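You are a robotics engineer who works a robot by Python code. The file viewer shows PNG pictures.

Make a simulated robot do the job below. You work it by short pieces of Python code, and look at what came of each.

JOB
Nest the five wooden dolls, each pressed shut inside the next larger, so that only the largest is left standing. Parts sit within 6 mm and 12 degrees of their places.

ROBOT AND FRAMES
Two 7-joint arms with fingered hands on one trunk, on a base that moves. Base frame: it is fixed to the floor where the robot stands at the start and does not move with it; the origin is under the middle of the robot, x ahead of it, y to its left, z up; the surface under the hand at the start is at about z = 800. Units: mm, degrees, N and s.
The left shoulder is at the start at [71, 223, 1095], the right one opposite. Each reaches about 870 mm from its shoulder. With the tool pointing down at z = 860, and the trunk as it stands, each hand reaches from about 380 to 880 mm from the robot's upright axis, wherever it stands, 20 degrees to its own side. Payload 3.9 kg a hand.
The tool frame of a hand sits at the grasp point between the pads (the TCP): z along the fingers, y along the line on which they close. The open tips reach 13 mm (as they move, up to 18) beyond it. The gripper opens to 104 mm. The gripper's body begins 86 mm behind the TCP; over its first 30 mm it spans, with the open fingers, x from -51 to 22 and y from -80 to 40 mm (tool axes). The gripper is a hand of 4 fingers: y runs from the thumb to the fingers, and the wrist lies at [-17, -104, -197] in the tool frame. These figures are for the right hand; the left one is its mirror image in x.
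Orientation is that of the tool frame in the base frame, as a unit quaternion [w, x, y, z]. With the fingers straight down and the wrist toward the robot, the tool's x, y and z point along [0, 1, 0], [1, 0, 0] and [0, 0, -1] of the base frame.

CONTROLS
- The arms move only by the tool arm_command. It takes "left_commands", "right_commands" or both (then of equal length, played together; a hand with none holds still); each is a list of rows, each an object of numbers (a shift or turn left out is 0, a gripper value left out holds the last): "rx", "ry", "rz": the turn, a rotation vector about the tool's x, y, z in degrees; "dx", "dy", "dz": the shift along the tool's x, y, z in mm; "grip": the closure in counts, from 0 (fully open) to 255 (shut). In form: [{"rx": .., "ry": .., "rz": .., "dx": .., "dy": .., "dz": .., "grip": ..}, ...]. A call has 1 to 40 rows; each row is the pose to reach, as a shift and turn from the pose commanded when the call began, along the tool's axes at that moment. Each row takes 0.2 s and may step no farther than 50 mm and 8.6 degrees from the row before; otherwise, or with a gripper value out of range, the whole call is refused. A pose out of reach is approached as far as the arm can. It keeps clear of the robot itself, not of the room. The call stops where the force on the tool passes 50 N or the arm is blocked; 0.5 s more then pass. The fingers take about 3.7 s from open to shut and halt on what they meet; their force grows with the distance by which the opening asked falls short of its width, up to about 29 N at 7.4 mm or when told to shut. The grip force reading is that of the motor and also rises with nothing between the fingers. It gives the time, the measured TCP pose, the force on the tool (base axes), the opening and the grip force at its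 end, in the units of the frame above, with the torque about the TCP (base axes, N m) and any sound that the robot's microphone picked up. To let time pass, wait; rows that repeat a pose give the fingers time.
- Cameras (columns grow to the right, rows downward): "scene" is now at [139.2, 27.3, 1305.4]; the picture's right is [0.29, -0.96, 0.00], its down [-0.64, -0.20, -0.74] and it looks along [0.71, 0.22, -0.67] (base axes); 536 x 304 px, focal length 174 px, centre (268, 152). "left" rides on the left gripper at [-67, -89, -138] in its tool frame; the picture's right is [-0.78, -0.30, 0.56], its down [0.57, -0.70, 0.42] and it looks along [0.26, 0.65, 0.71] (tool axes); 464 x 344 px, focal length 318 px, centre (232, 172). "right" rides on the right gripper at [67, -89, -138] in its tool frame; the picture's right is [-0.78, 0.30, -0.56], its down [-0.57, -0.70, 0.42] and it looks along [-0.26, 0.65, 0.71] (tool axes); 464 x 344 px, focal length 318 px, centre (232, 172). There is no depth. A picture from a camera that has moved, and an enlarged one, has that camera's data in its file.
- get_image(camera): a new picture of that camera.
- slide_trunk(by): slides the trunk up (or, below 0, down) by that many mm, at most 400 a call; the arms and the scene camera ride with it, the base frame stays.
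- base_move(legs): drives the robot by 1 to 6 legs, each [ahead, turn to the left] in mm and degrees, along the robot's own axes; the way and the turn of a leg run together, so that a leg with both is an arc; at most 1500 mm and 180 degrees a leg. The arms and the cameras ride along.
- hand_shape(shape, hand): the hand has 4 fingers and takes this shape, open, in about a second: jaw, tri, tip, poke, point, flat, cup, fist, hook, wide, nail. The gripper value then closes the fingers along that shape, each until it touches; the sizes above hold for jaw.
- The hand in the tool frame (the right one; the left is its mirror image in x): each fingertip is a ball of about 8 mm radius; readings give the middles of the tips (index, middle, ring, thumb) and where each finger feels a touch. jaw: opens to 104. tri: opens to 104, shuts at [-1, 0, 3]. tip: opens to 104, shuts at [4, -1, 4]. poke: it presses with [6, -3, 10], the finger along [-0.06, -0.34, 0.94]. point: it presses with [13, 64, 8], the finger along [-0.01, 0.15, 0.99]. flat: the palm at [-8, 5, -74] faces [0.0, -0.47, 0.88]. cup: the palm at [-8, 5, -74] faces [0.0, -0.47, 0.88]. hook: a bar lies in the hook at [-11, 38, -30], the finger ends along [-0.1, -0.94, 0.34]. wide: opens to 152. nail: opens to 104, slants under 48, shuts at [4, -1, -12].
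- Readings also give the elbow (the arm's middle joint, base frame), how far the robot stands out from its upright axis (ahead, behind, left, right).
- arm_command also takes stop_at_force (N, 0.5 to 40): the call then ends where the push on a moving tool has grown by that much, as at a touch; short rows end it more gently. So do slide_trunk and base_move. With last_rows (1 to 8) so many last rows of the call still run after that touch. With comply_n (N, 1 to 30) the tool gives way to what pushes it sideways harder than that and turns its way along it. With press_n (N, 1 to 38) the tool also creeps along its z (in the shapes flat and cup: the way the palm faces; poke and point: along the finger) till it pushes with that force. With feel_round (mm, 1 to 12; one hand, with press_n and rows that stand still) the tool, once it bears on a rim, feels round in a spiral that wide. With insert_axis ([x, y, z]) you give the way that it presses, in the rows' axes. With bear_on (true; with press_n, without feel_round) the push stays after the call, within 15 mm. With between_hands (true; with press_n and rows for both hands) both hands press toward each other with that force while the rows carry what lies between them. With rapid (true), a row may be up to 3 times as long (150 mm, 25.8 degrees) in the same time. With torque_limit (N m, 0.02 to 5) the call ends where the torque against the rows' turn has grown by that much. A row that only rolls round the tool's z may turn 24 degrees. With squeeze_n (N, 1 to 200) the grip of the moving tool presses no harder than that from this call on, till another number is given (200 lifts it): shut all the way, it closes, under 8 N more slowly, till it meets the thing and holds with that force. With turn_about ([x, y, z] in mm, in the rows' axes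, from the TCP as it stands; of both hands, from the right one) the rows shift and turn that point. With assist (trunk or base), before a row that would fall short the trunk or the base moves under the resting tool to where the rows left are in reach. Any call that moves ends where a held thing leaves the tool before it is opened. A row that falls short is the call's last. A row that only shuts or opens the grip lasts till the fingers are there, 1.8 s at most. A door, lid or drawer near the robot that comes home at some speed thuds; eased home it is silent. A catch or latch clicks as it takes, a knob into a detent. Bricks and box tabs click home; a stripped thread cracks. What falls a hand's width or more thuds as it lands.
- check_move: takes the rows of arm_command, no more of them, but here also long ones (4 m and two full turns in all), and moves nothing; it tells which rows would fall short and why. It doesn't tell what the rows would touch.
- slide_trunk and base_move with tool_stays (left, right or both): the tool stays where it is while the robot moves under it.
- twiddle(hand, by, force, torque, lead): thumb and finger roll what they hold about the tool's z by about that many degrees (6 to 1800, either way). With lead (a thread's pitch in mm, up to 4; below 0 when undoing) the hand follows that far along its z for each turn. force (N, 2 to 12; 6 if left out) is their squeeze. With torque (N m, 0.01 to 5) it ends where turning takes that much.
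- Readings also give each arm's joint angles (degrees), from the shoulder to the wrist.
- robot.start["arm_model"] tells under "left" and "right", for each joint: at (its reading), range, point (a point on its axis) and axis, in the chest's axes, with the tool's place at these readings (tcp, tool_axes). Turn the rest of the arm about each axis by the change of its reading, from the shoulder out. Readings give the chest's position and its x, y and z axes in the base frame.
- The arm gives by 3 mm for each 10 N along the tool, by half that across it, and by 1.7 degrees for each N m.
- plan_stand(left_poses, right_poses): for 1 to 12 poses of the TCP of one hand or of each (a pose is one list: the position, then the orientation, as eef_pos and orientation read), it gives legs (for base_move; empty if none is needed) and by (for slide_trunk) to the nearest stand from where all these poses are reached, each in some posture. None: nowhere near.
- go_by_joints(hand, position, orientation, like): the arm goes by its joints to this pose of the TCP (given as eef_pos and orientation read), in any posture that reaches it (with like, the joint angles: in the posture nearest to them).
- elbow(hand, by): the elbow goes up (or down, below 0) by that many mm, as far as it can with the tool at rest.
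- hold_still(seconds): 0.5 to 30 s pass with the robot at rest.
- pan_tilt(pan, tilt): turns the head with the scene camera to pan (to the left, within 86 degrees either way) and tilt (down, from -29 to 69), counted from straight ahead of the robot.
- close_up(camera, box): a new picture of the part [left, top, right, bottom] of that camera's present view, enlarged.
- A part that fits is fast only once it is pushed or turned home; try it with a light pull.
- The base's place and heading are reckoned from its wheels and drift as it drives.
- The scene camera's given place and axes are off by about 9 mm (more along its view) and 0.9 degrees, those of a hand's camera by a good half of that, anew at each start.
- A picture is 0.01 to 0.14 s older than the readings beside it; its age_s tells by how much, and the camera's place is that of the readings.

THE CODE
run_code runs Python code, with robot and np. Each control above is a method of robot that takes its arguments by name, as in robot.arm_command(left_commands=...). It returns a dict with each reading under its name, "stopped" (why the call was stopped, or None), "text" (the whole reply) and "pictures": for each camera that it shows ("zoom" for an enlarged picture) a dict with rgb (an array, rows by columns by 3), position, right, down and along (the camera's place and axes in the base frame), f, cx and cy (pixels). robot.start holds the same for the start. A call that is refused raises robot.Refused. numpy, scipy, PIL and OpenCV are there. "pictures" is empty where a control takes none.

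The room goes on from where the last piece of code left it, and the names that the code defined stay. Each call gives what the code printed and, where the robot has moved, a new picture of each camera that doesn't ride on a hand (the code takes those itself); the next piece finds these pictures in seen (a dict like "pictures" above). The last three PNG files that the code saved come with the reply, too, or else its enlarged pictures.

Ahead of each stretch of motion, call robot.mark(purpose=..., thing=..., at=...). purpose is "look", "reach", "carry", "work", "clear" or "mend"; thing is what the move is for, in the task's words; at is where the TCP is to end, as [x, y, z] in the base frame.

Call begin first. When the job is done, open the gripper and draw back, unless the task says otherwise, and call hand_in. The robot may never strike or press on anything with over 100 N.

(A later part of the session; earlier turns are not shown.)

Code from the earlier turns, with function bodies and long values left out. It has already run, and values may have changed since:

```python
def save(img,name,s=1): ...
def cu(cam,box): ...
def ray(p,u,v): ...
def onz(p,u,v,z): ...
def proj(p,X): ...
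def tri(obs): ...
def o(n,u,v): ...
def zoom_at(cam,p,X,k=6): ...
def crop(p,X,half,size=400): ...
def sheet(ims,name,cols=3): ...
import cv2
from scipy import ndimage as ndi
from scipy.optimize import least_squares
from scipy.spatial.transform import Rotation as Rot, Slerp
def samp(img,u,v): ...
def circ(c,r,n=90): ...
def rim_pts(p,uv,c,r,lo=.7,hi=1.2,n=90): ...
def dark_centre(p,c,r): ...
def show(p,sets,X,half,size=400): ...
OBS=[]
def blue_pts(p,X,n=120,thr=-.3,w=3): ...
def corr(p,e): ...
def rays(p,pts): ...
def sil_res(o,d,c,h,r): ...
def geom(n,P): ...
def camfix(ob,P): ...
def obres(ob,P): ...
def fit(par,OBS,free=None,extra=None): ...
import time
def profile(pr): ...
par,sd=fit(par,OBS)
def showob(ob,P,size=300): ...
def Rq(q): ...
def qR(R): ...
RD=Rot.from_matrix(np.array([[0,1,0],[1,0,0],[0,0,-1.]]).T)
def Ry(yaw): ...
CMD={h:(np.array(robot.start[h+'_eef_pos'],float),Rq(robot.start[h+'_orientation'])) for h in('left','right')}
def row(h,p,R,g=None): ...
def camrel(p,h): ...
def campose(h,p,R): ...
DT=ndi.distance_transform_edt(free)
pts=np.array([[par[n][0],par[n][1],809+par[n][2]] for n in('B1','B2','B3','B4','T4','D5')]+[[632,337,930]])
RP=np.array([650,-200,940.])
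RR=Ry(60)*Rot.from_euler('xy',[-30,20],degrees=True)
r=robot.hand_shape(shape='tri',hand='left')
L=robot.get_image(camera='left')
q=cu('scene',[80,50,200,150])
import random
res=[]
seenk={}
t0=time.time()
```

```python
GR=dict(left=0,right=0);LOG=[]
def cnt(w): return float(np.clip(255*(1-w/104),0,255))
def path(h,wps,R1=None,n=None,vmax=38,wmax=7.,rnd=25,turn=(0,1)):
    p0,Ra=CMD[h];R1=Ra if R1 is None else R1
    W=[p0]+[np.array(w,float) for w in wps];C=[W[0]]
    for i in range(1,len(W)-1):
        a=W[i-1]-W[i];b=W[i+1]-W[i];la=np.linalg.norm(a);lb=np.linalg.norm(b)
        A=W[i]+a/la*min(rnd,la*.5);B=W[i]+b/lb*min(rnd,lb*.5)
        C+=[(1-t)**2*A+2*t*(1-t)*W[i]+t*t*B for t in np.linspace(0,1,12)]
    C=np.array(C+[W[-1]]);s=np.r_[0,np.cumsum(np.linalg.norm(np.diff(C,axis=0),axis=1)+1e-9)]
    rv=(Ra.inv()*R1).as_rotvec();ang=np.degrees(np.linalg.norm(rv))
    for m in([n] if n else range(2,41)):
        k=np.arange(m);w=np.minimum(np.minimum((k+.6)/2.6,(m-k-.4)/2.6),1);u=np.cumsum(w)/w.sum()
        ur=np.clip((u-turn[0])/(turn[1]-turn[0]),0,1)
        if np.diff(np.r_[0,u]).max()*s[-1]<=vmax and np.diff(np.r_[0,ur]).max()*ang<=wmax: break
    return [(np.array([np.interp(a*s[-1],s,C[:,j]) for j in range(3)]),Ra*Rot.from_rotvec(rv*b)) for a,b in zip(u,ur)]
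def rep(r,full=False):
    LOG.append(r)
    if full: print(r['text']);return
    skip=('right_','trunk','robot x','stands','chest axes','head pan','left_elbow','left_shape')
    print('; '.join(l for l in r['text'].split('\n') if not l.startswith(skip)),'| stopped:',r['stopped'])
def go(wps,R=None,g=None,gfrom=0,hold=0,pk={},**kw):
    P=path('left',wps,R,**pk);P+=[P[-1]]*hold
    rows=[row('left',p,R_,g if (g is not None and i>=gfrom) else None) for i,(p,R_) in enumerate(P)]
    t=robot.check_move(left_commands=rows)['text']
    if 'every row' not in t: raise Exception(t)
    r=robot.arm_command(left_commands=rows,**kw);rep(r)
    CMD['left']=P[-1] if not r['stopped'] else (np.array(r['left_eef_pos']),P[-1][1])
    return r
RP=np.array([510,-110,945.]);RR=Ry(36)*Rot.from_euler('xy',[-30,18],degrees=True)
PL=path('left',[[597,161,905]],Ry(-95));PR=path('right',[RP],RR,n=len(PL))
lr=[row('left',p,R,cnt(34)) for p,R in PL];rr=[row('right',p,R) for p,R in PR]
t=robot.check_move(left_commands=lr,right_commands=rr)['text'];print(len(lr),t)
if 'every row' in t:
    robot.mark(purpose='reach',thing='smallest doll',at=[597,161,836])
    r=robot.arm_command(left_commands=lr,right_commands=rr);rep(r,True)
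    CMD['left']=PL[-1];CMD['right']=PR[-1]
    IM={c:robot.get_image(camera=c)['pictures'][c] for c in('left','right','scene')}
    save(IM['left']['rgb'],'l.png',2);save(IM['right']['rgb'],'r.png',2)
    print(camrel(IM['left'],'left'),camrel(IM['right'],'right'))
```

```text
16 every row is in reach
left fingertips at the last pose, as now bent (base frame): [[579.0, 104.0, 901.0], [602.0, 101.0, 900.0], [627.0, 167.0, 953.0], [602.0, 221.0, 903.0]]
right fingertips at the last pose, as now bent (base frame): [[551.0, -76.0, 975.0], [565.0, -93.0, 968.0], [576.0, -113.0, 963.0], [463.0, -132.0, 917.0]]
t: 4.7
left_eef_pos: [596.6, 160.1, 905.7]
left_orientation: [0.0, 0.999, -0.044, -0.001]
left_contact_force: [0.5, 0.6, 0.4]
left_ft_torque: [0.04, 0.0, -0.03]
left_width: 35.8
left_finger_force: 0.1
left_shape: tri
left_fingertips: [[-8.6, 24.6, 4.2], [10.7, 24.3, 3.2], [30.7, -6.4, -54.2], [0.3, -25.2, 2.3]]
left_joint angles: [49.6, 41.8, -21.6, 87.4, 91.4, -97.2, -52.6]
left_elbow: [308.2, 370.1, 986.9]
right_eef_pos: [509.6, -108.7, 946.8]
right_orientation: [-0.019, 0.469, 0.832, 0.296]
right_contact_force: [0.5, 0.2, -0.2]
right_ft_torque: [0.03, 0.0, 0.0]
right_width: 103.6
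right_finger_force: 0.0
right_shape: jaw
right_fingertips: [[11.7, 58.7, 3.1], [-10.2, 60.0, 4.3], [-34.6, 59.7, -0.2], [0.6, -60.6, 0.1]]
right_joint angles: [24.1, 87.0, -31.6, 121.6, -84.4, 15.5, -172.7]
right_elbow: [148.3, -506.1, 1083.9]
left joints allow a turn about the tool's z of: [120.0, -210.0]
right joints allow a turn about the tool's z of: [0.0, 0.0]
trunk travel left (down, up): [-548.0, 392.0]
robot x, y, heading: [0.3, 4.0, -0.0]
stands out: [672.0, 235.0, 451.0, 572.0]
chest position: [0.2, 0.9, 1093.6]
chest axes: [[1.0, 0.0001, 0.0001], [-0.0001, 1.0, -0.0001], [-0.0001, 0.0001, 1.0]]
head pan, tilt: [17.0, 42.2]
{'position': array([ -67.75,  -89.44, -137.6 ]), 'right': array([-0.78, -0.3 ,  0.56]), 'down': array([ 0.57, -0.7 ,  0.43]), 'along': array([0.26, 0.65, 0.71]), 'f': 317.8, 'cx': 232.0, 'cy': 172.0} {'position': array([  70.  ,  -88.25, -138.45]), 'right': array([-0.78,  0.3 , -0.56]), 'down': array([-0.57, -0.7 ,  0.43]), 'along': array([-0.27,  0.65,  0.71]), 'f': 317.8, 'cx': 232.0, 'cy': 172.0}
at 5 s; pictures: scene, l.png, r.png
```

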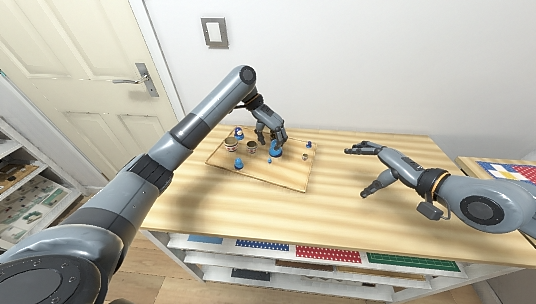

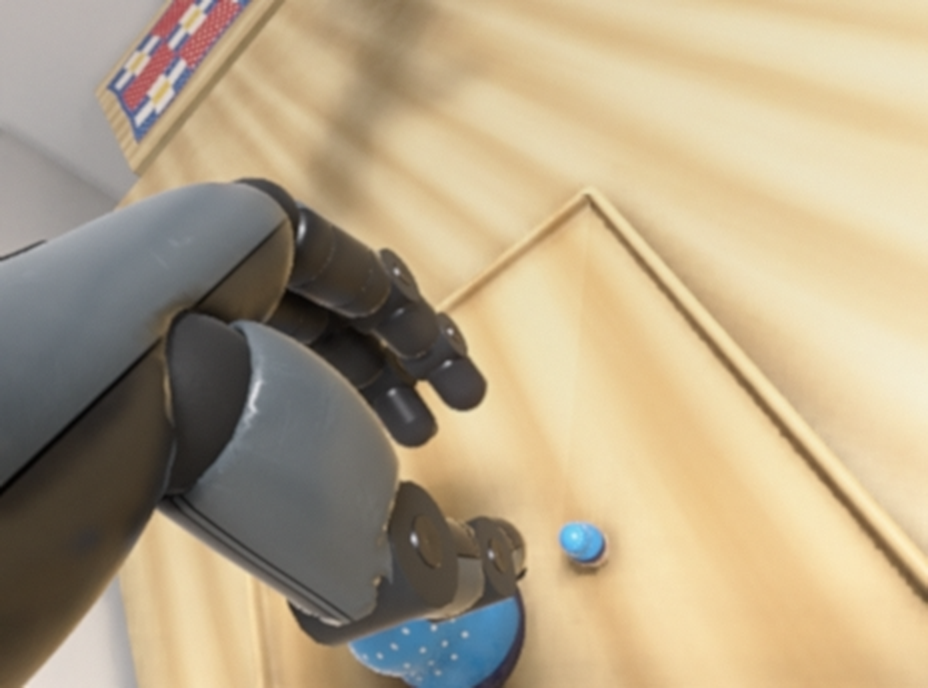

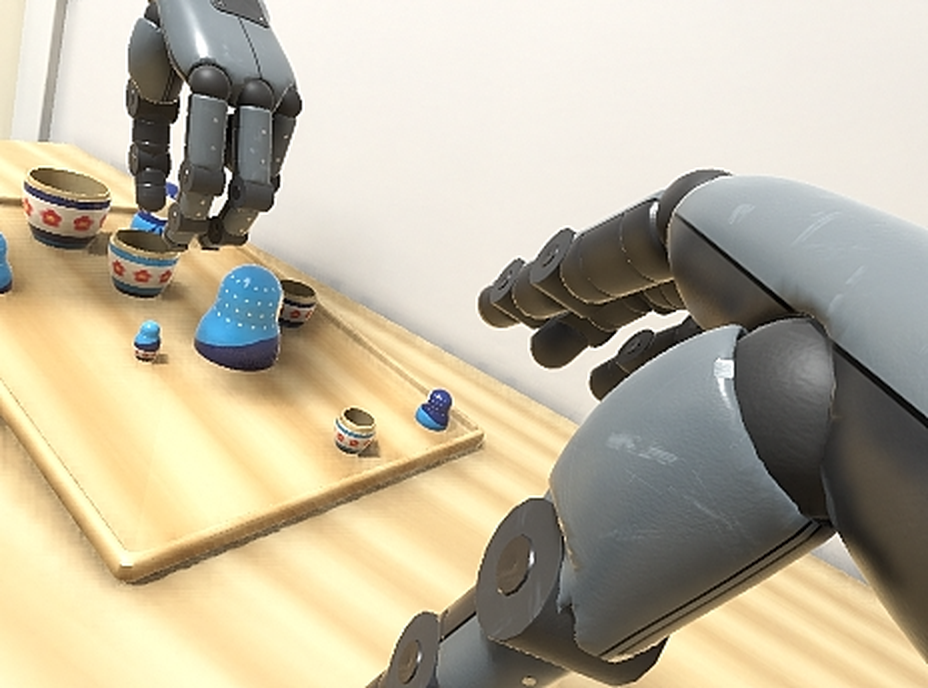

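```python
def mid(n,P=None):
    c,h,r=geom(n,P or par);return c+[0,0,h.max()*.55]
def zoom_fit(cam,X,half):
    p=corr(IM[cam],par[cam]);d=(np.array(X)-p['position'])@p['along'];H=p['rgb'].shape[0]
    k=min(6,H/(2*half*p['f']/d));return zoom_at(cam,p,X,k)
HALF={'1':52,'2':44,'3':35,'4':26,'5':20}
def observe(n,cam,view,add=True):
    p=zoom_fit(cam,mid(n),HALF[n[1]])
    if p is None: return None
    q=corr(p,par[cam]);c,h,r=geom(n,par)
    if n[0]=='B':
        cc=c+[0,0,h[0]];uv,k=dark_centre(q,cc,r[0]);pts=rim_pts(q,uv,cc,r[0]*k,.85,1.12)
    else: pts=blue_pts(q,mid(n))
    ob=dict(n=n,cam=cam,p=p,pts=pts,view=view)
    if add: OBS.append(ob);par.setdefault('v_'+view,np.zeros(6))
    return ob
for v in('left0','right0','scene0'): par['v_'+v]=np.zeros(6)
n0=len(OBS)
for n in('B1','B2','B4','T1','T4','D5'): observe(n,'right','right1')
for n in('D5',): observe(n,'left','left1')
import inspect
def fit(par,OBS,free=None,extra=None,scs=(3,.8,.25)):
    keys=[k for k in par if free is None or k in free];ix=np.cumsum([0]+[len(par[k]) for k in keys])
    def un(x):
        P=dict(par);P.update({k:x[ix[i]:ix[i+1]] for i,k in enumerate(keys)});return P
    cache={}
    def f(x,sc):
        P=un(x);R=[]
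        for j,ob in enumerate(OBS):
            key=(j,np.concatenate([P[k] for k in('z0',ob['n'],ob['cam'],'v_'+ob['view'])+(('prof',) if ob['n'][0]!='B' else ())]).tobytes())
            if key not in cache: cache[key]=obres(ob,P)
            e=cache[key]/sc;R.append(np.sign(e)*np.sqrt(np.log1p(e*e))*sc/(.9 if ob['cam']=='scene' else .5))
        R+=[np.array(P['scene'])/[5,5,8,.55,.55,.55]]+[np.array(P[c])/[3,3,4.5,.3,.3,.3] for c in('left','right')]
        R+=[np.array(P[k])/[.6,.6,.6,.1,.1,.1] for k in P if k.startswith('v_')]
        R.append((np.array(P['prof'])-[.99,.94,.84,.7,.66,.67,.7,1.])/.05)
        R.append([(P['D5'][2]/P['D5'][3]-P['T4'][2]/P['T4'][3])/.1,(P['D5'][4]/P['D5'][2]-.7)/.1])
        if extra: R.append(extra(P))
        return np.concatenate(R)
    x=np.concatenate([np.array(par[k],float) for k in keys])
    for sc in scs:
        s=least_squares(f,x,args=(sc,),x_scale='jac',max_nfev=25);x=s.x
    sd=np.sqrt(np.diag(np.linalg.pinv(s.jac.T@s.jac)))
    return un(x),{k:sd[ix[i]:ix[i+1]] for i,k in enumerate(keys)}
t0=time.time();par,sd=fit(par,OBS);print(time.time()-t0)
for k in par: print(k,np.array(par[k]),sd[k])
sheet([showob(ob,par) for ob in OBS[n0:]],'s1.png',4)
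def tipsW(r): return np.array(r['left_eef_pos'])+Rq(r['left_orientation']).apply(np.array(r['left_fingertips']))
def ballpts(p,c,rad=8,n=40):
    d=c-p['position'];d/=np.linalg.norm(d);a=np.cross(d,[0,0,1]);a/=np.linalg.norm(a);b=np.cross(d,a);t=np.linspace(0,2*np.pi,n)[:,None]
    return proj(p,c+rad*(a*np.cos(t)+b*np.sin(t)))
T=tipsW(r);ims=[];TIP1={}
for cam in('left','right','scene'):
    p=zoom_fit(cam,CMD['left'][0],42);TIP1[cam]=p;q=camfix(dict(p=p,cam=cam,view=cam+'1'),par)
    ims.append(show(q,[ballpts(q,T[i]) for i in(0,1,3)],CMD['left'][0],42,600))
sheet(ims,'s2.png');r1=r
```

```text
4.664280652999878
z0 [806.05] [1.58]
scene [-0.22 -1.84  4.73 -0.35 -0.08  0.16] [2.01 2.09 2.67 0.17 0.18 0.14]
left [-1.82  0.24 -5.6   0.3   0.19  0.21] [1.59 1.27 1.87 0.16 0.17 0.14]
right [-1.81  0.79  4.42  0.12 -0.18 -0.46] [1.86 1.48 1.73 0.14 0.16 0.11]
prof [0.99 0.96 0.85 0.75 0.69 0.74 0.66 0.99] [0.01 0.01 0.01 0.02 0.02 0.01 0.01 0.05]
B1 [632.91 339.08  49.    25.78] [1.24 1.   0.37 0.12]
B2 [646.63 252.8   39.92  20.32] [1.21 0.94 0.29 0.1 ]
B3 [737.05 184.02  31.02  14.97] [1.54 1.07 0.43 0.08]
B4 [662.8   34.35  22.02   9.71] [1.26 1.21 0.25 0.06]
T1 [665.16 155.38  65.75  28.61] [1.25 1.   0.44 0.2 ]
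T2 [719.58 345.25  52.66  23.26] [1.6  1.17 0.51 0.18]
T3 [550.21 271.2   39.84  17.83] [0.95 0.84 0.53 0.15]
T4 [746.67  28.49  27.03  12.66] [1.6  1.33 0.26 0.1 ]
D5 [599.85 162.43  16.94   7.6    9.24] [1.01 0.92 0.22 0.08 0.35]
v_left0 [ 0.03  0.05 -0.03  0.03  0.03  0.02] [0.59 0.58 0.59 0.1  0.09 0.1 ]
v_right0 [-0.09  0.06  0.1   0.01  0.01  0.01] [0.54 0.58 0.56 0.09 0.08 0.09]
v_scene0 [-0.   -0.03  0.03 -0.01 -0.    0.01] [0.6 0.6 0.6 0.1 0.1 0.1]
v_right1 [ 0.02 -0.03 -0.02  0.   -0.03 -0.07] [0.53 0.58 0.56 0.09 0.08 0.08]
v_left1 [-0.1  -0.04 -0.07 -0.   -0.01  0.01] [0.58 0.58 0.59 0.1  0.1  0.1 ]
at 5 s; pictures: s1.png, s2.png
```

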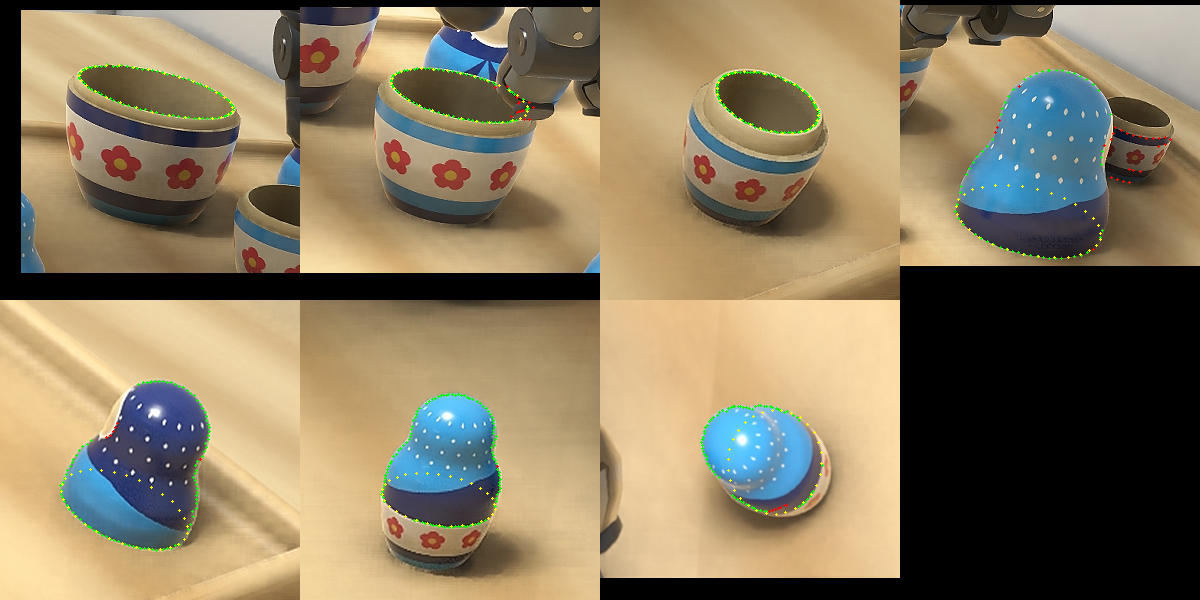

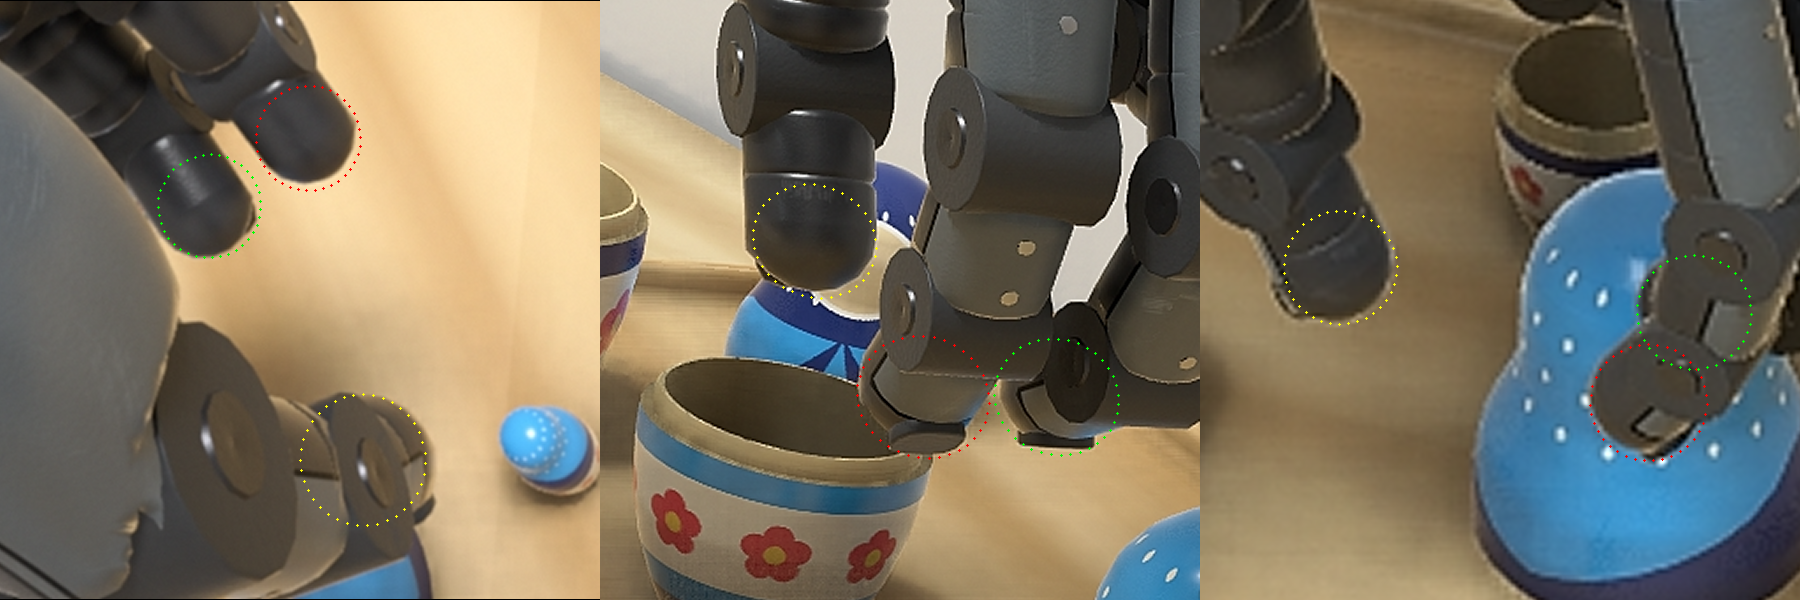

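```python
def gcentre(rh,rb=7.6,s=9.5):
    a=rh+rb;return np.array([.7,(a-np.sqrt(a*a-s*s))/2-.4,0])
def grasp_pose(xy,ztip,rh,R):
    p=np.array([xy[0],xy[1],ztip+3.])-R.apply(gcentre(rh));return p
VN=[1]
def snap():
    VN[0]+=1
    for c in('left','right','scene'): IM[c]=robot.get_image(camera=c)['pictures'][c]
def fixq(p,cam):
    if cam=='right':
        p=dict(p);p.update({k:TIP1['right'][k] for k in('position','right','down','along')})
        return camfix(dict(p=p,cam=cam,view='right1'),par)
    return corr(p,par[cam])
Q={}
def look(X,half,sets=lambda q:[],name='s1.png',size=560,tips=False,cams=('left','right','scene')):
    snap();ims=[]
    for cam in cams:
        p=zoom_fit(cam,X,half)
        if p is None: continue
        q=fixq(p,cam);Q[cam]=q;S=sets(q)
        if tips: T=tipsW(LOG[-1]);S=S+[np.vstack([ballpts(q,T[i],7.6,24) for i in(0,1,3)])]
        ims.append(show(q,S,X,half,size))
    sheet(ims,name)
def outline(q,n,off=(0,0,0)):
    c,h,r=geom(n,par);c=c+off
    if n[0]=='B': return proj(q,circ(c+[0,0,h[0]],r[0],40))
    return sil(q,c,h,r)
def sil(q,c,h,r,R=None):
    a=np.linspace(0,2*np.pi,60,endpoint=False);U=[]
    for hh,rr in zip(h,r):
        X=np.stack([rr*np.cos(a),rr*np.sin(a),hh+0*a],1)
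        U.append(proj(q,c+(X if R is None else R.apply(X))))
    U=np.array(U);lo=U.reshape(-1,2).min(0)-2;k=800/(U.reshape(-1,2).max(0)+2-lo).max();m=np.zeros((801,801),np.uint8)
    for i in range(len(U)-1): cv2.fillConvexPoly(m,cv2.convexHull(np.round((U[i:i+2].reshape(-1,2)-lo)*k).astype(np.int32)),1)
    cc=max(cv2.findContours(m,cv2.RETR_EXTERNAL,cv2.CHAIN_APPROX_NONE)[0],key=len)[:,0]
    return cc[::max(1,len(cc)//60)]/k+lo
G=grasp_pose(par['D5'],806+20,5.6,Ry(-95));print(G)
robot.mark(purpose='reach',thing='smallest doll',at=G.tolist())
r=go([G+[0,0,30],G],g=cnt(22),pk=dict(vmax=22))
look(mid('D5')+[0,0,8],30,lambda q:[outline(q,'D5')],tips=True)
print(IM['right']['position'],TIP1['right']['position'])
```

```text
[599.29 164.1  829.  ]
t: 6.2; left_eef_pos: [598.1, 165.9, 826.5]; left_orientation: [0.0, 0.999, -0.044, -0.001]; left_contact_force: [0.0, -0.5, -0.4]; left_ft_torque: [-0.02, 0.01, 0.02]; left_width: 22.1; left_finger_force: 0.0; left_fingertips: [[-7.3, 18.7, 3.7], [11.0, 18.8, 3.6], [30.7, -6.4, -54.2], [-0.2, -17.9, 3.3]]; left_joint angles: [43.8, 39.9, -24.3, 84.7, 87.4, -91.8, -59.3]; left joints allow a turn about the tool's z of: [120.0, -150.0]; chest position: [0.5, 0.8, 1093.6] | stopped: None
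[ 367.2 -160.8 1038.7] [ 366.8 -160.7 1038.7]
at 6 s; pictures: scene, s1.png
```

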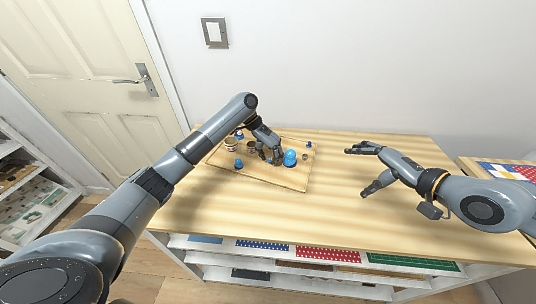

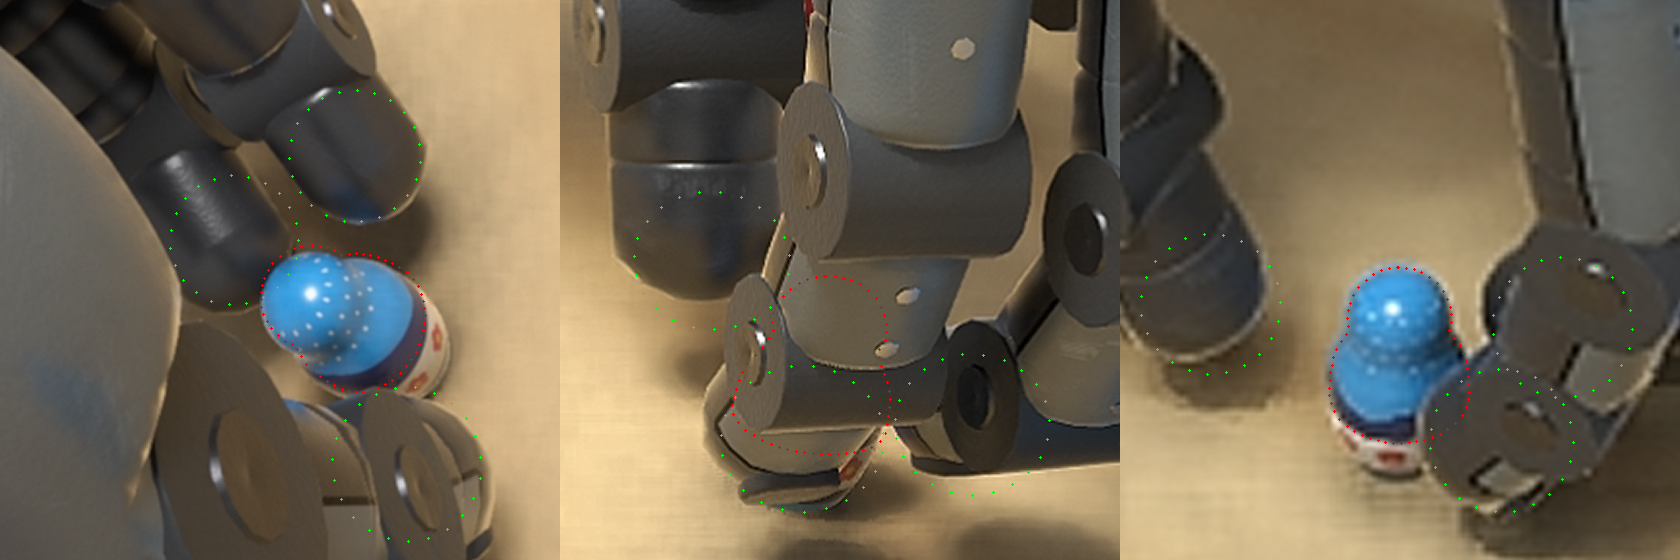

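```python
Mn=np.array([[-0.7752,-0.2977,0.557],[0.5736,-0.7011,0.4237],[0.2643,0.648,0.7143]]).T;Mn=Rot.from_matrix(Mn).as_matrix()
MOUNT=np.array([-67,-89,-138.])
def toolcam(p):
    q=dict(p);q['position']=MOUNT.copy();q['right'],q['down'],q['along']=Mn.T;return corr(q,par['left'])
def tcp_from_cam(p): return p['position']-CMD['left'][1].apply(MOUNT)
print('cam tcp',tcp_from_cam(IM['left']),'cmd',CMD['left'][0])
ims=[]
for p,rr in((TIP1['left'],r1),(Q['left'],r)):
    q=toolcam(p);T=np.array(rr['left_fingertips'])
    ims.append(show(q,[ballpts(q,T[i],7.6) for i in(0,1,3)],[0,0,5],36,700))
sheet(ims,'s2.png')
def fit_xy(q,pts,c0,h,r,sgn=1,zsd=.01):
    def f(x,sc):
        o_,d=rays(q,pts);e=sil_res(o_,d,x,h*sgn,r)/sc
        return np.r_[np.sign(e)*np.sqrt(np.log1p(e*e))*sc/.5,(x[2]-c0[2])/zsd]
    x=np.array(c0,float)
    for sc in(3,.8,.2): x=least_squares(f,x,args=(sc,)).x
    return x,np.median(np.abs(sil_res(*rays(q,pts),x,h*sgn,r)))
q=toolcam(Q['left']);c,h,r_=geom('D5',par)
pts=blue_pts(q,[0,2,5])
for zz in(826.5,828,829): print(zz,fit_xy(q,pts,[0,2,zz-c[2]],h,r_,-1))
```

```text
cam tcp [598.19 167.8  825.6 ] cmd [599.29 164.1  829.  ]
826.5 (array([17.24,  2.21, 11.2 ]), np.float64(6.60679885098179))
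828 (array([17.96,  3.14, 12.7 ]), np.float64(6.658995528092315))
829 (array([18.45,  3.77, 13.7 ]), np.float64(6.703865387395319))
at 6 s; pictures: s2.png
```

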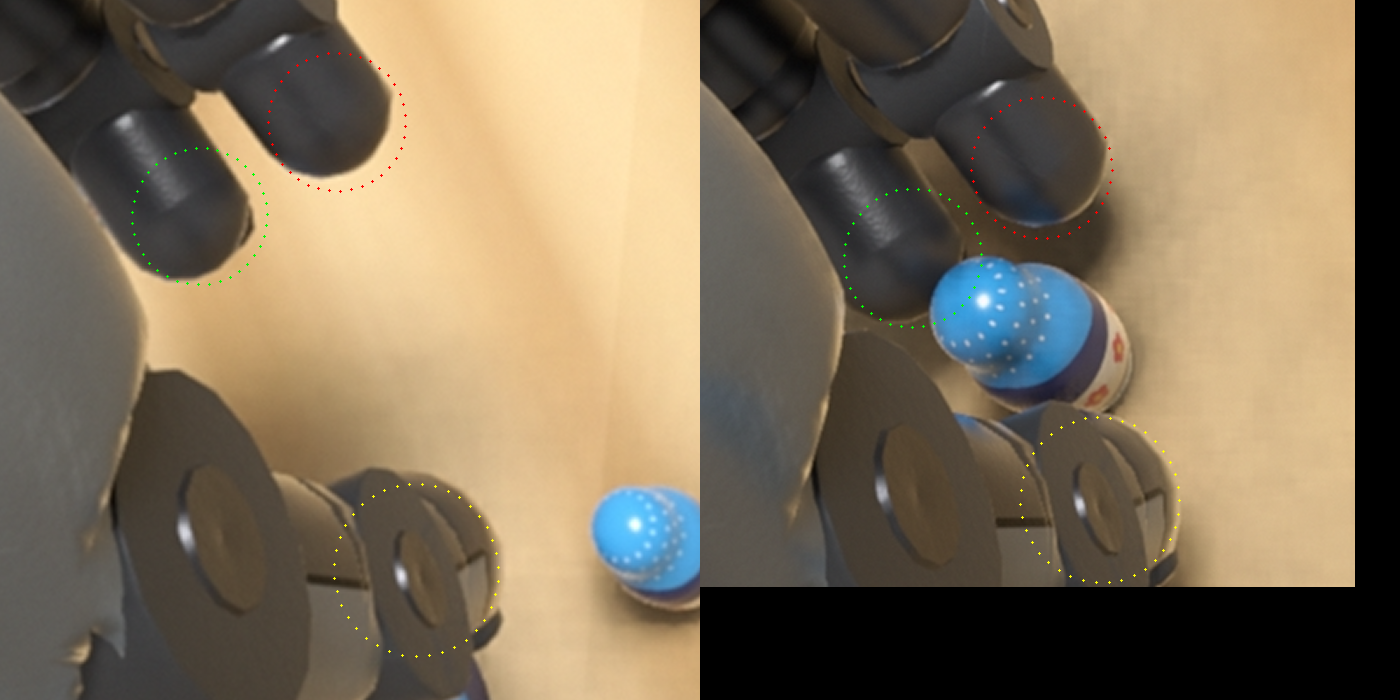

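```python
def uncrop(q,X,half,size,x,y):
    u,v=proj(q,X);d=(np.array(X)-q['position'])@q['along'];h=half*q['f']/d
    return np.array([u-h+x/size*2*h,v-h+y/size*2*h])
TO=[]
for p,rr,L_ in((TIP1['left'],r1,[(0,326,113),(1,186,216)]),(Q['left'],r,[(0,340,161),(1,200,257)])):
    q=toolcam(p)
    for i,x,y in L_: TO.append((p,np.array(rr['left_fingertips'][i]),uncrop(q,[0,0,5],36,700,x,y)))
def extra(P):
    R=[]
    for p,T,uv in TO:
        q=dict(p);q['position']=MOUNT;q['right'],q['down'],q['along']=Mn.T;q=corr(q,P['left'])
        R.append((proj(q,T)-uv)*190/q['f']/.8)
    return np.concatenate(R)
par,sd=fit(par,OBS,extra=extra,scs=(.5,.25))
for k in('z0','left','right','scene','D5','B4','T4'): print(k,np.array(par[k]),sd[k])
def guided(q,c,h,r,wmm=3,R=None,minc=25):
    im=ndi.gaussian_filter(q['rgb'].astype(float),(.7,.7,0));b=im[...,2]-im[...,0];lr=np.log((im[...,2]+5)/(im[...,0]+5));H,W=b.shape
    S=sil(q,c,h,r,R);S=np.vstack([S,(S+np.roll(S,-1,0))/2]).reshape(2,-1,2).transpose(1,0,2).reshape(-1,2)
    t=np.roll(S,-2,0)-np.roll(S,2,0);nn=np.stack([-t[:,1],t[:,0]],1);nn/=np.linalg.norm(nn,axis=1)[:,None]+1e-9
    if ((S-S.mean(0))*nn).sum()<0: nn=-nn
    k=q['f']/((c-q['position'])@q['along']);s=np.linspace(-wmm*k,wmm*k,121);out=[];dd=max(2.5,.5*k)
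    for a,n_ in zip(S,nn):
        u=a[0]+s*n_[0];v=a[1]+s*n_[1]
        if u.min()<1 or v.min()<1 or u.max()>W-1 or v.max()>H-1: continue
        g=samp(b,u-n_[0],v-n_[1])-samp(b,u+n_[0],v+n_[1])
        ok=(samp(lr,u-dd*n_[0],v-dd*n_[1])>.12)&(samp(lr,u+dd*n_[0],v+dd*n_[1])<.08)&(samp(b,u-dd*n_[0],v-dd*n_[1])-samp(b,u+dd*n_[0],v+dd*n_[1])>minc)
        if ok.any():
            i=np.where(ok,g,-1e9).argmax()
            if 0<i<120: out.append([u[i],v[i]])
    return np.array(out)
def intool(n,c0,p=None,zsd=.01):
    q=toolcam(p or Q['left']);_,h,r=geom(n,par);c=np.array(c0,float)
    for w in(5,2.5,1.2):
        pts=guided(q,c,-h,r,w);c,e=fit_xy(q,pts,[c[0],c[1],c0[2]],h,r,-1,zsd)
    return c,round(float(e),2),len(pts),show(q,[pts,sil(q,c,-h,r)],c-[0,0,h.max()/2],HALF[n[1]],500)
c=geom('D5',par)[0]
for zz in(826.5,828,830): o_=intool('D5',[2,4,zz-c[2]]);print(zz,o_[:3])
print(intool('D5',[2,4,13],zsd=30)[:3])
o_[3].save('s2.png')
```

```text
z0 [805.26] [1.22]
left [-0.86  0.83 -4.39  0.3   0.21  0.2 ] [0.7  0.69 1.37 0.16 0.17 0.13]
right [-2.74  1.32  5.26  0.11 -0.2  -0.46] [1.37 1.3  1.36 0.14 0.16 0.11]
scene [-0.54 -1.27  6.18 -0.38 -0.09  0.15] [1.97 1.87 1.84 0.17 0.18 0.14]
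D5 [599.46 162.68  16.91   7.58   9.22] [0.74 0.71 0.22 0.08 0.35]
B4 [662.27  34.79  22.01   9.69] [0.89 0.99 0.24 0.05]
T4 [745.99  28.96  26.98  12.64] [1.11 1.08 0.25 0.09]
826.5 (array([ 2.37,  4.41, 12.02]), 0.14, 84)
828 (array([ 3.15,  5.52, 13.52]), 0.14, 88)
830 (array([ 4.89,  7.84, 15.52]), 0.24, 101)
(array([ 7.8 , 12.22, 22.3 ]), 0.15, 101)
at 6 s; pictures: s2.png
```

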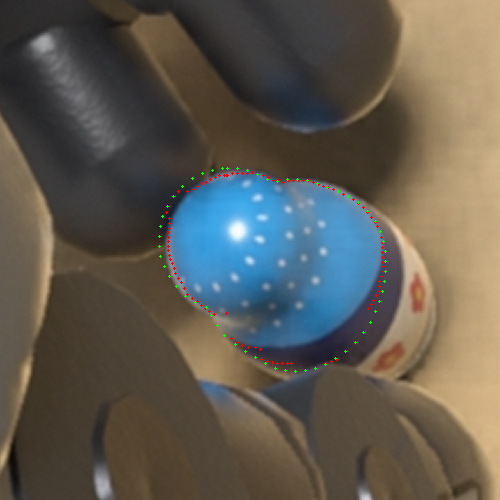

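```python
R_=CMD['left'][1]
r=go([CMD['left'][0]+R_.apply([1.4,3.1,0])],g=cnt(14),squeeze_n=5)
look(mid('D5')+[0,0,8],30,lambda q:[outline(q,'D5')],tips=True)
print('cam tcp',tcp_from_cam(IM['left']),'cmd',CMD['left'][0])
print(intool('D5',[1,2,12.8])[:3])
```

```text
t: 7.1; left_eef_pos: [599.1, 162.8, 827.5]; left_orientation: [0.0, 0.999, -0.043, -0.001]; left_contact_force: [0.3, -0.9, -0.3]; left_ft_torque: [0.0, 0.02, -0.02]; left_width: 15.6; left_finger_force: 0.0; left_fingertips: [[-7.8, 14.1, 4.1], [10.5, 14.9, 2.8], [30.4, -6.4, -54.6], [-0.1, -13.7, 2.6]]; left_joint angles: [44.3, 39.4, -24.6, 84.4, 87.1, -91.6, -59.0]; left joints allow a turn about the tool's z of: [120.0, -150.0]; chest position: [0.4, 0.8, 1093.6] | stopped: None
cam tcp [599.69 163.1  826.8 ] cmd [600.42 160.89 829.  ]
(array([ 0.65,  0.26, 12.8 ]), 0.12, 69)
at 7 s; pictures: scene, s1.png
```

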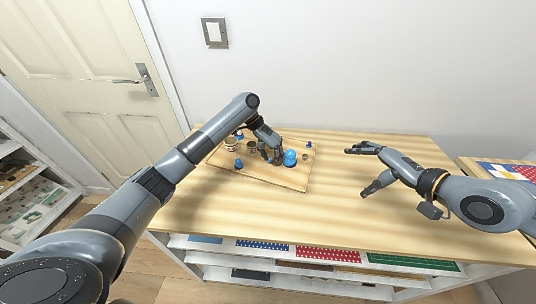

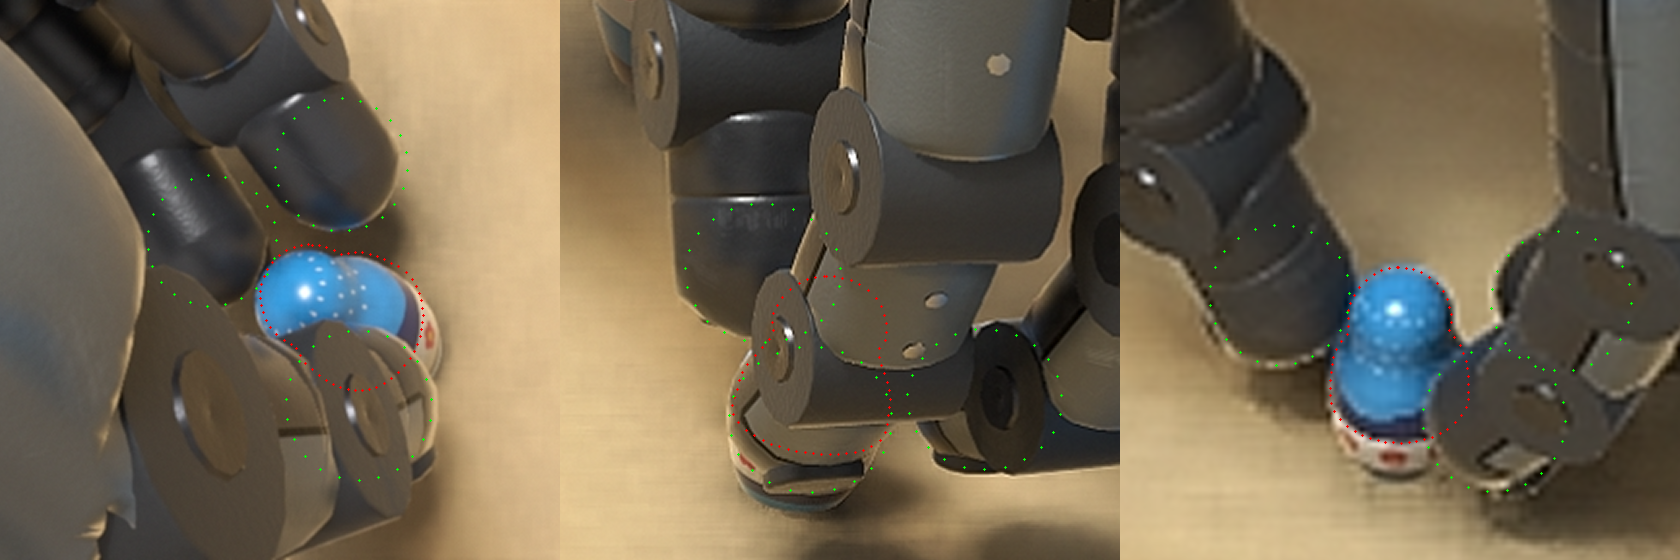

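```python
r=go([CMD['left'][0]+R_.apply([0,-1.0,0])],g=255,hold=4,squeeze_n=5)
look(mid('D5')+[0,0,8],30,lambda q:[outline(q,'D5')],tips=True)
print('cam tcp',tcp_from_cam(IM['left']),'cmd',CMD['left'][0])
```

```text
t: 9.0; left_eef_pos: [600.5, 162.8, 828.4]; left_orientation: [0.0, 0.999, -0.043, -0.001]; left_contact_force: [-0.2, 0.3, 1.4]; left_mean force: [-0.09, 0.15, 1.27]; left_ft_torque: [-0.02, -0.03, -0.03]; left_width: 0.6; left_finger_force: 3.2; left_fingertips: [[-6.6, 8.7, 4.1], [11.4, 8.0, 4.2], [30.3, -6.6, -59.8], [-0.3, -12.1, 2.4]]; left_touch: [[-3.2, 3.8, 4.8], [6.0, 4.6, 10.9], -, [0.2, -4.6, 4.7]]; left_joint angles: [44.4, 39.4, -24.6, 84.2, 87.1, -91.6, -59.1]; left joints allow a turn about the tool's z of: [120.0, -150.0]; chest position: [0.3, 0.8, 1093.6] | stopped: None
cam tcp [600.59 164.   826.6 ] cmd [600.51 161.89 829.  ]
at 9 s; pictures: scene, s1.png
```

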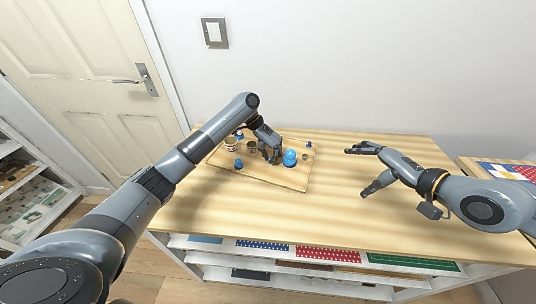

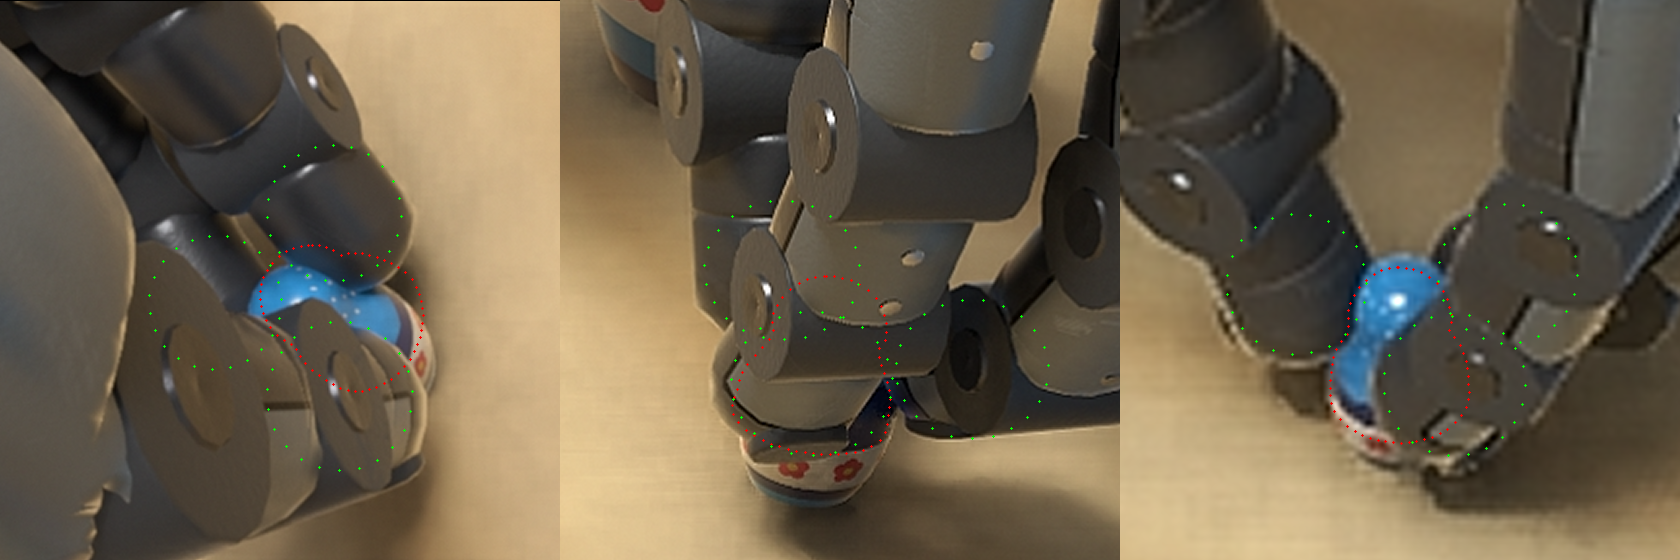

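```python
OFF=np.array([-.5,1.5,-1.8])
B=np.array([par['B4'][0],par['B4'][1],0])-OFF*[1,1,0]
robot.mark(purpose='carry',thing='smallest doll',at=(B+[0,0,836]).tolist())
p0=CMD['left'][0]
r=go([[p0[0],p0[1],888],B+[0,0,888],B+[0,0,857]],Ry(-60),pk=dict(vmax=26,turn=(.2,.9)))
look(mid('B4')+[0,0,18],36,lambda q:[outline(q,'B4')],tips=True)
print('cam tcp',tcp_from_cam(IM['left']),'cmd',CMD['left'][0])
```

```text
t: 11.5; left_eef_pos: [662.2, 34.7, 855.6]; left_orientation: [-0.001, 0.966, 0.26, 0.001]; left_contact_force: [0.2, -0.4, -0.4]; left_ft_torque: [0.01, 0.0, -0.01]; left_width: 1.1; left_finger_force: 4.6; left_fingertips: [[-7.0, 7.1, 4.6], [11.4, 8.0, 4.2], [29.5, -4.5, -62.7], [-0.8, -10.6, 3.2]]; left_touch: [[-2.6, 4.0, 4.4], [6.1, 5.0, 5.8], -, [-0.3, -3.7, 4.2]]; left_joint angles: [52.3, 27.8, -34.0, 83.4, 62.8, -74.3, -15.3]; left joints allow a turn about the tool's z of: [50.0, -90.0]; chest position: [0.5, 0.9, 1093.6] | stopped: None
cam tcp [661.82  34.02 855.2 ] cmd [662.77  33.29 857.  ]
at 12 s; pictures: scene, s1.png
```

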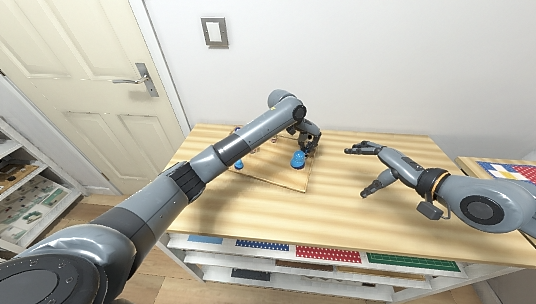

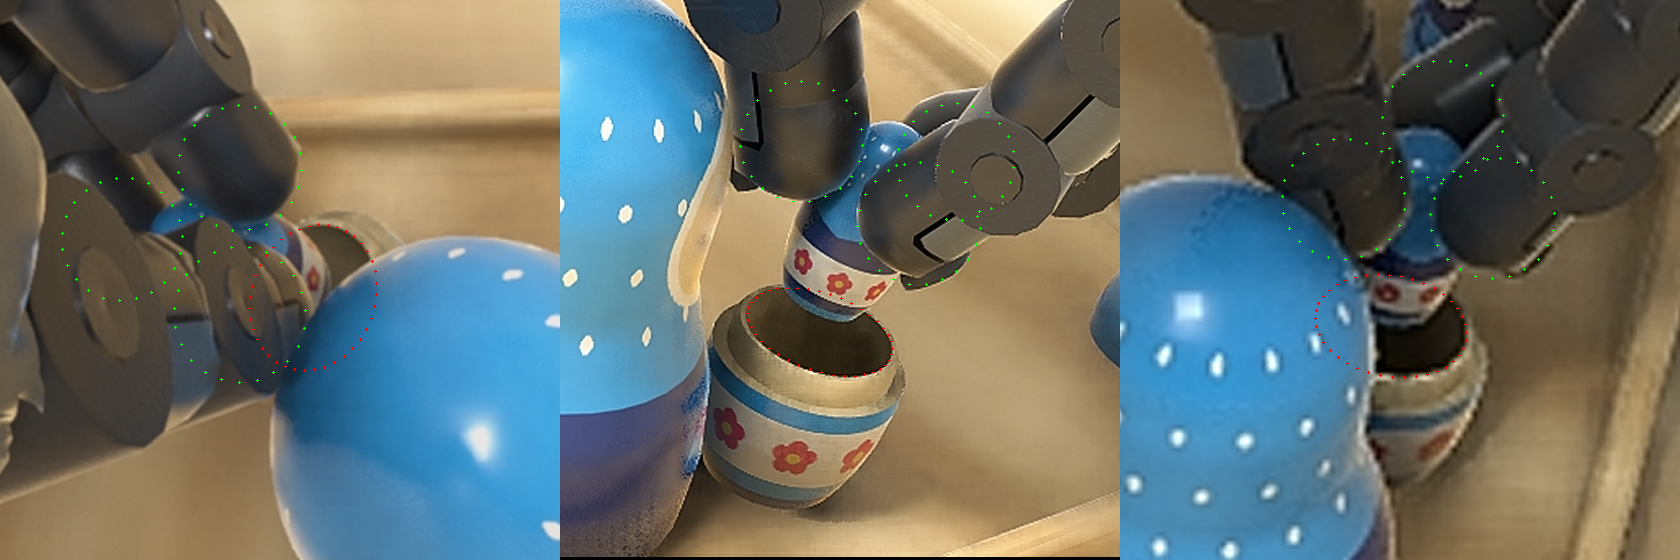

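```python
import os;print(sorted(os.listdir('.'))[:100])
save(IM['left']['rgb'],'l.png',2);save(cu('right',[0,60,270,260])['rgb'],'r.png',2);save(cu('scene',[200,115,330,200])['rgb'],'s2.png',2)
```

```text
['.link', '.mark', '.new', '.shown', 'L1.png', 'L2.png', 'R1.png', 'a.png', 'b.png', 'c.png', 'l.png', 'now.json', 'pics', 'printed.txt', 'r.png', 's1.png', 's2.png']
at 12 s; pictures: l.png, r.png, s2.png
```

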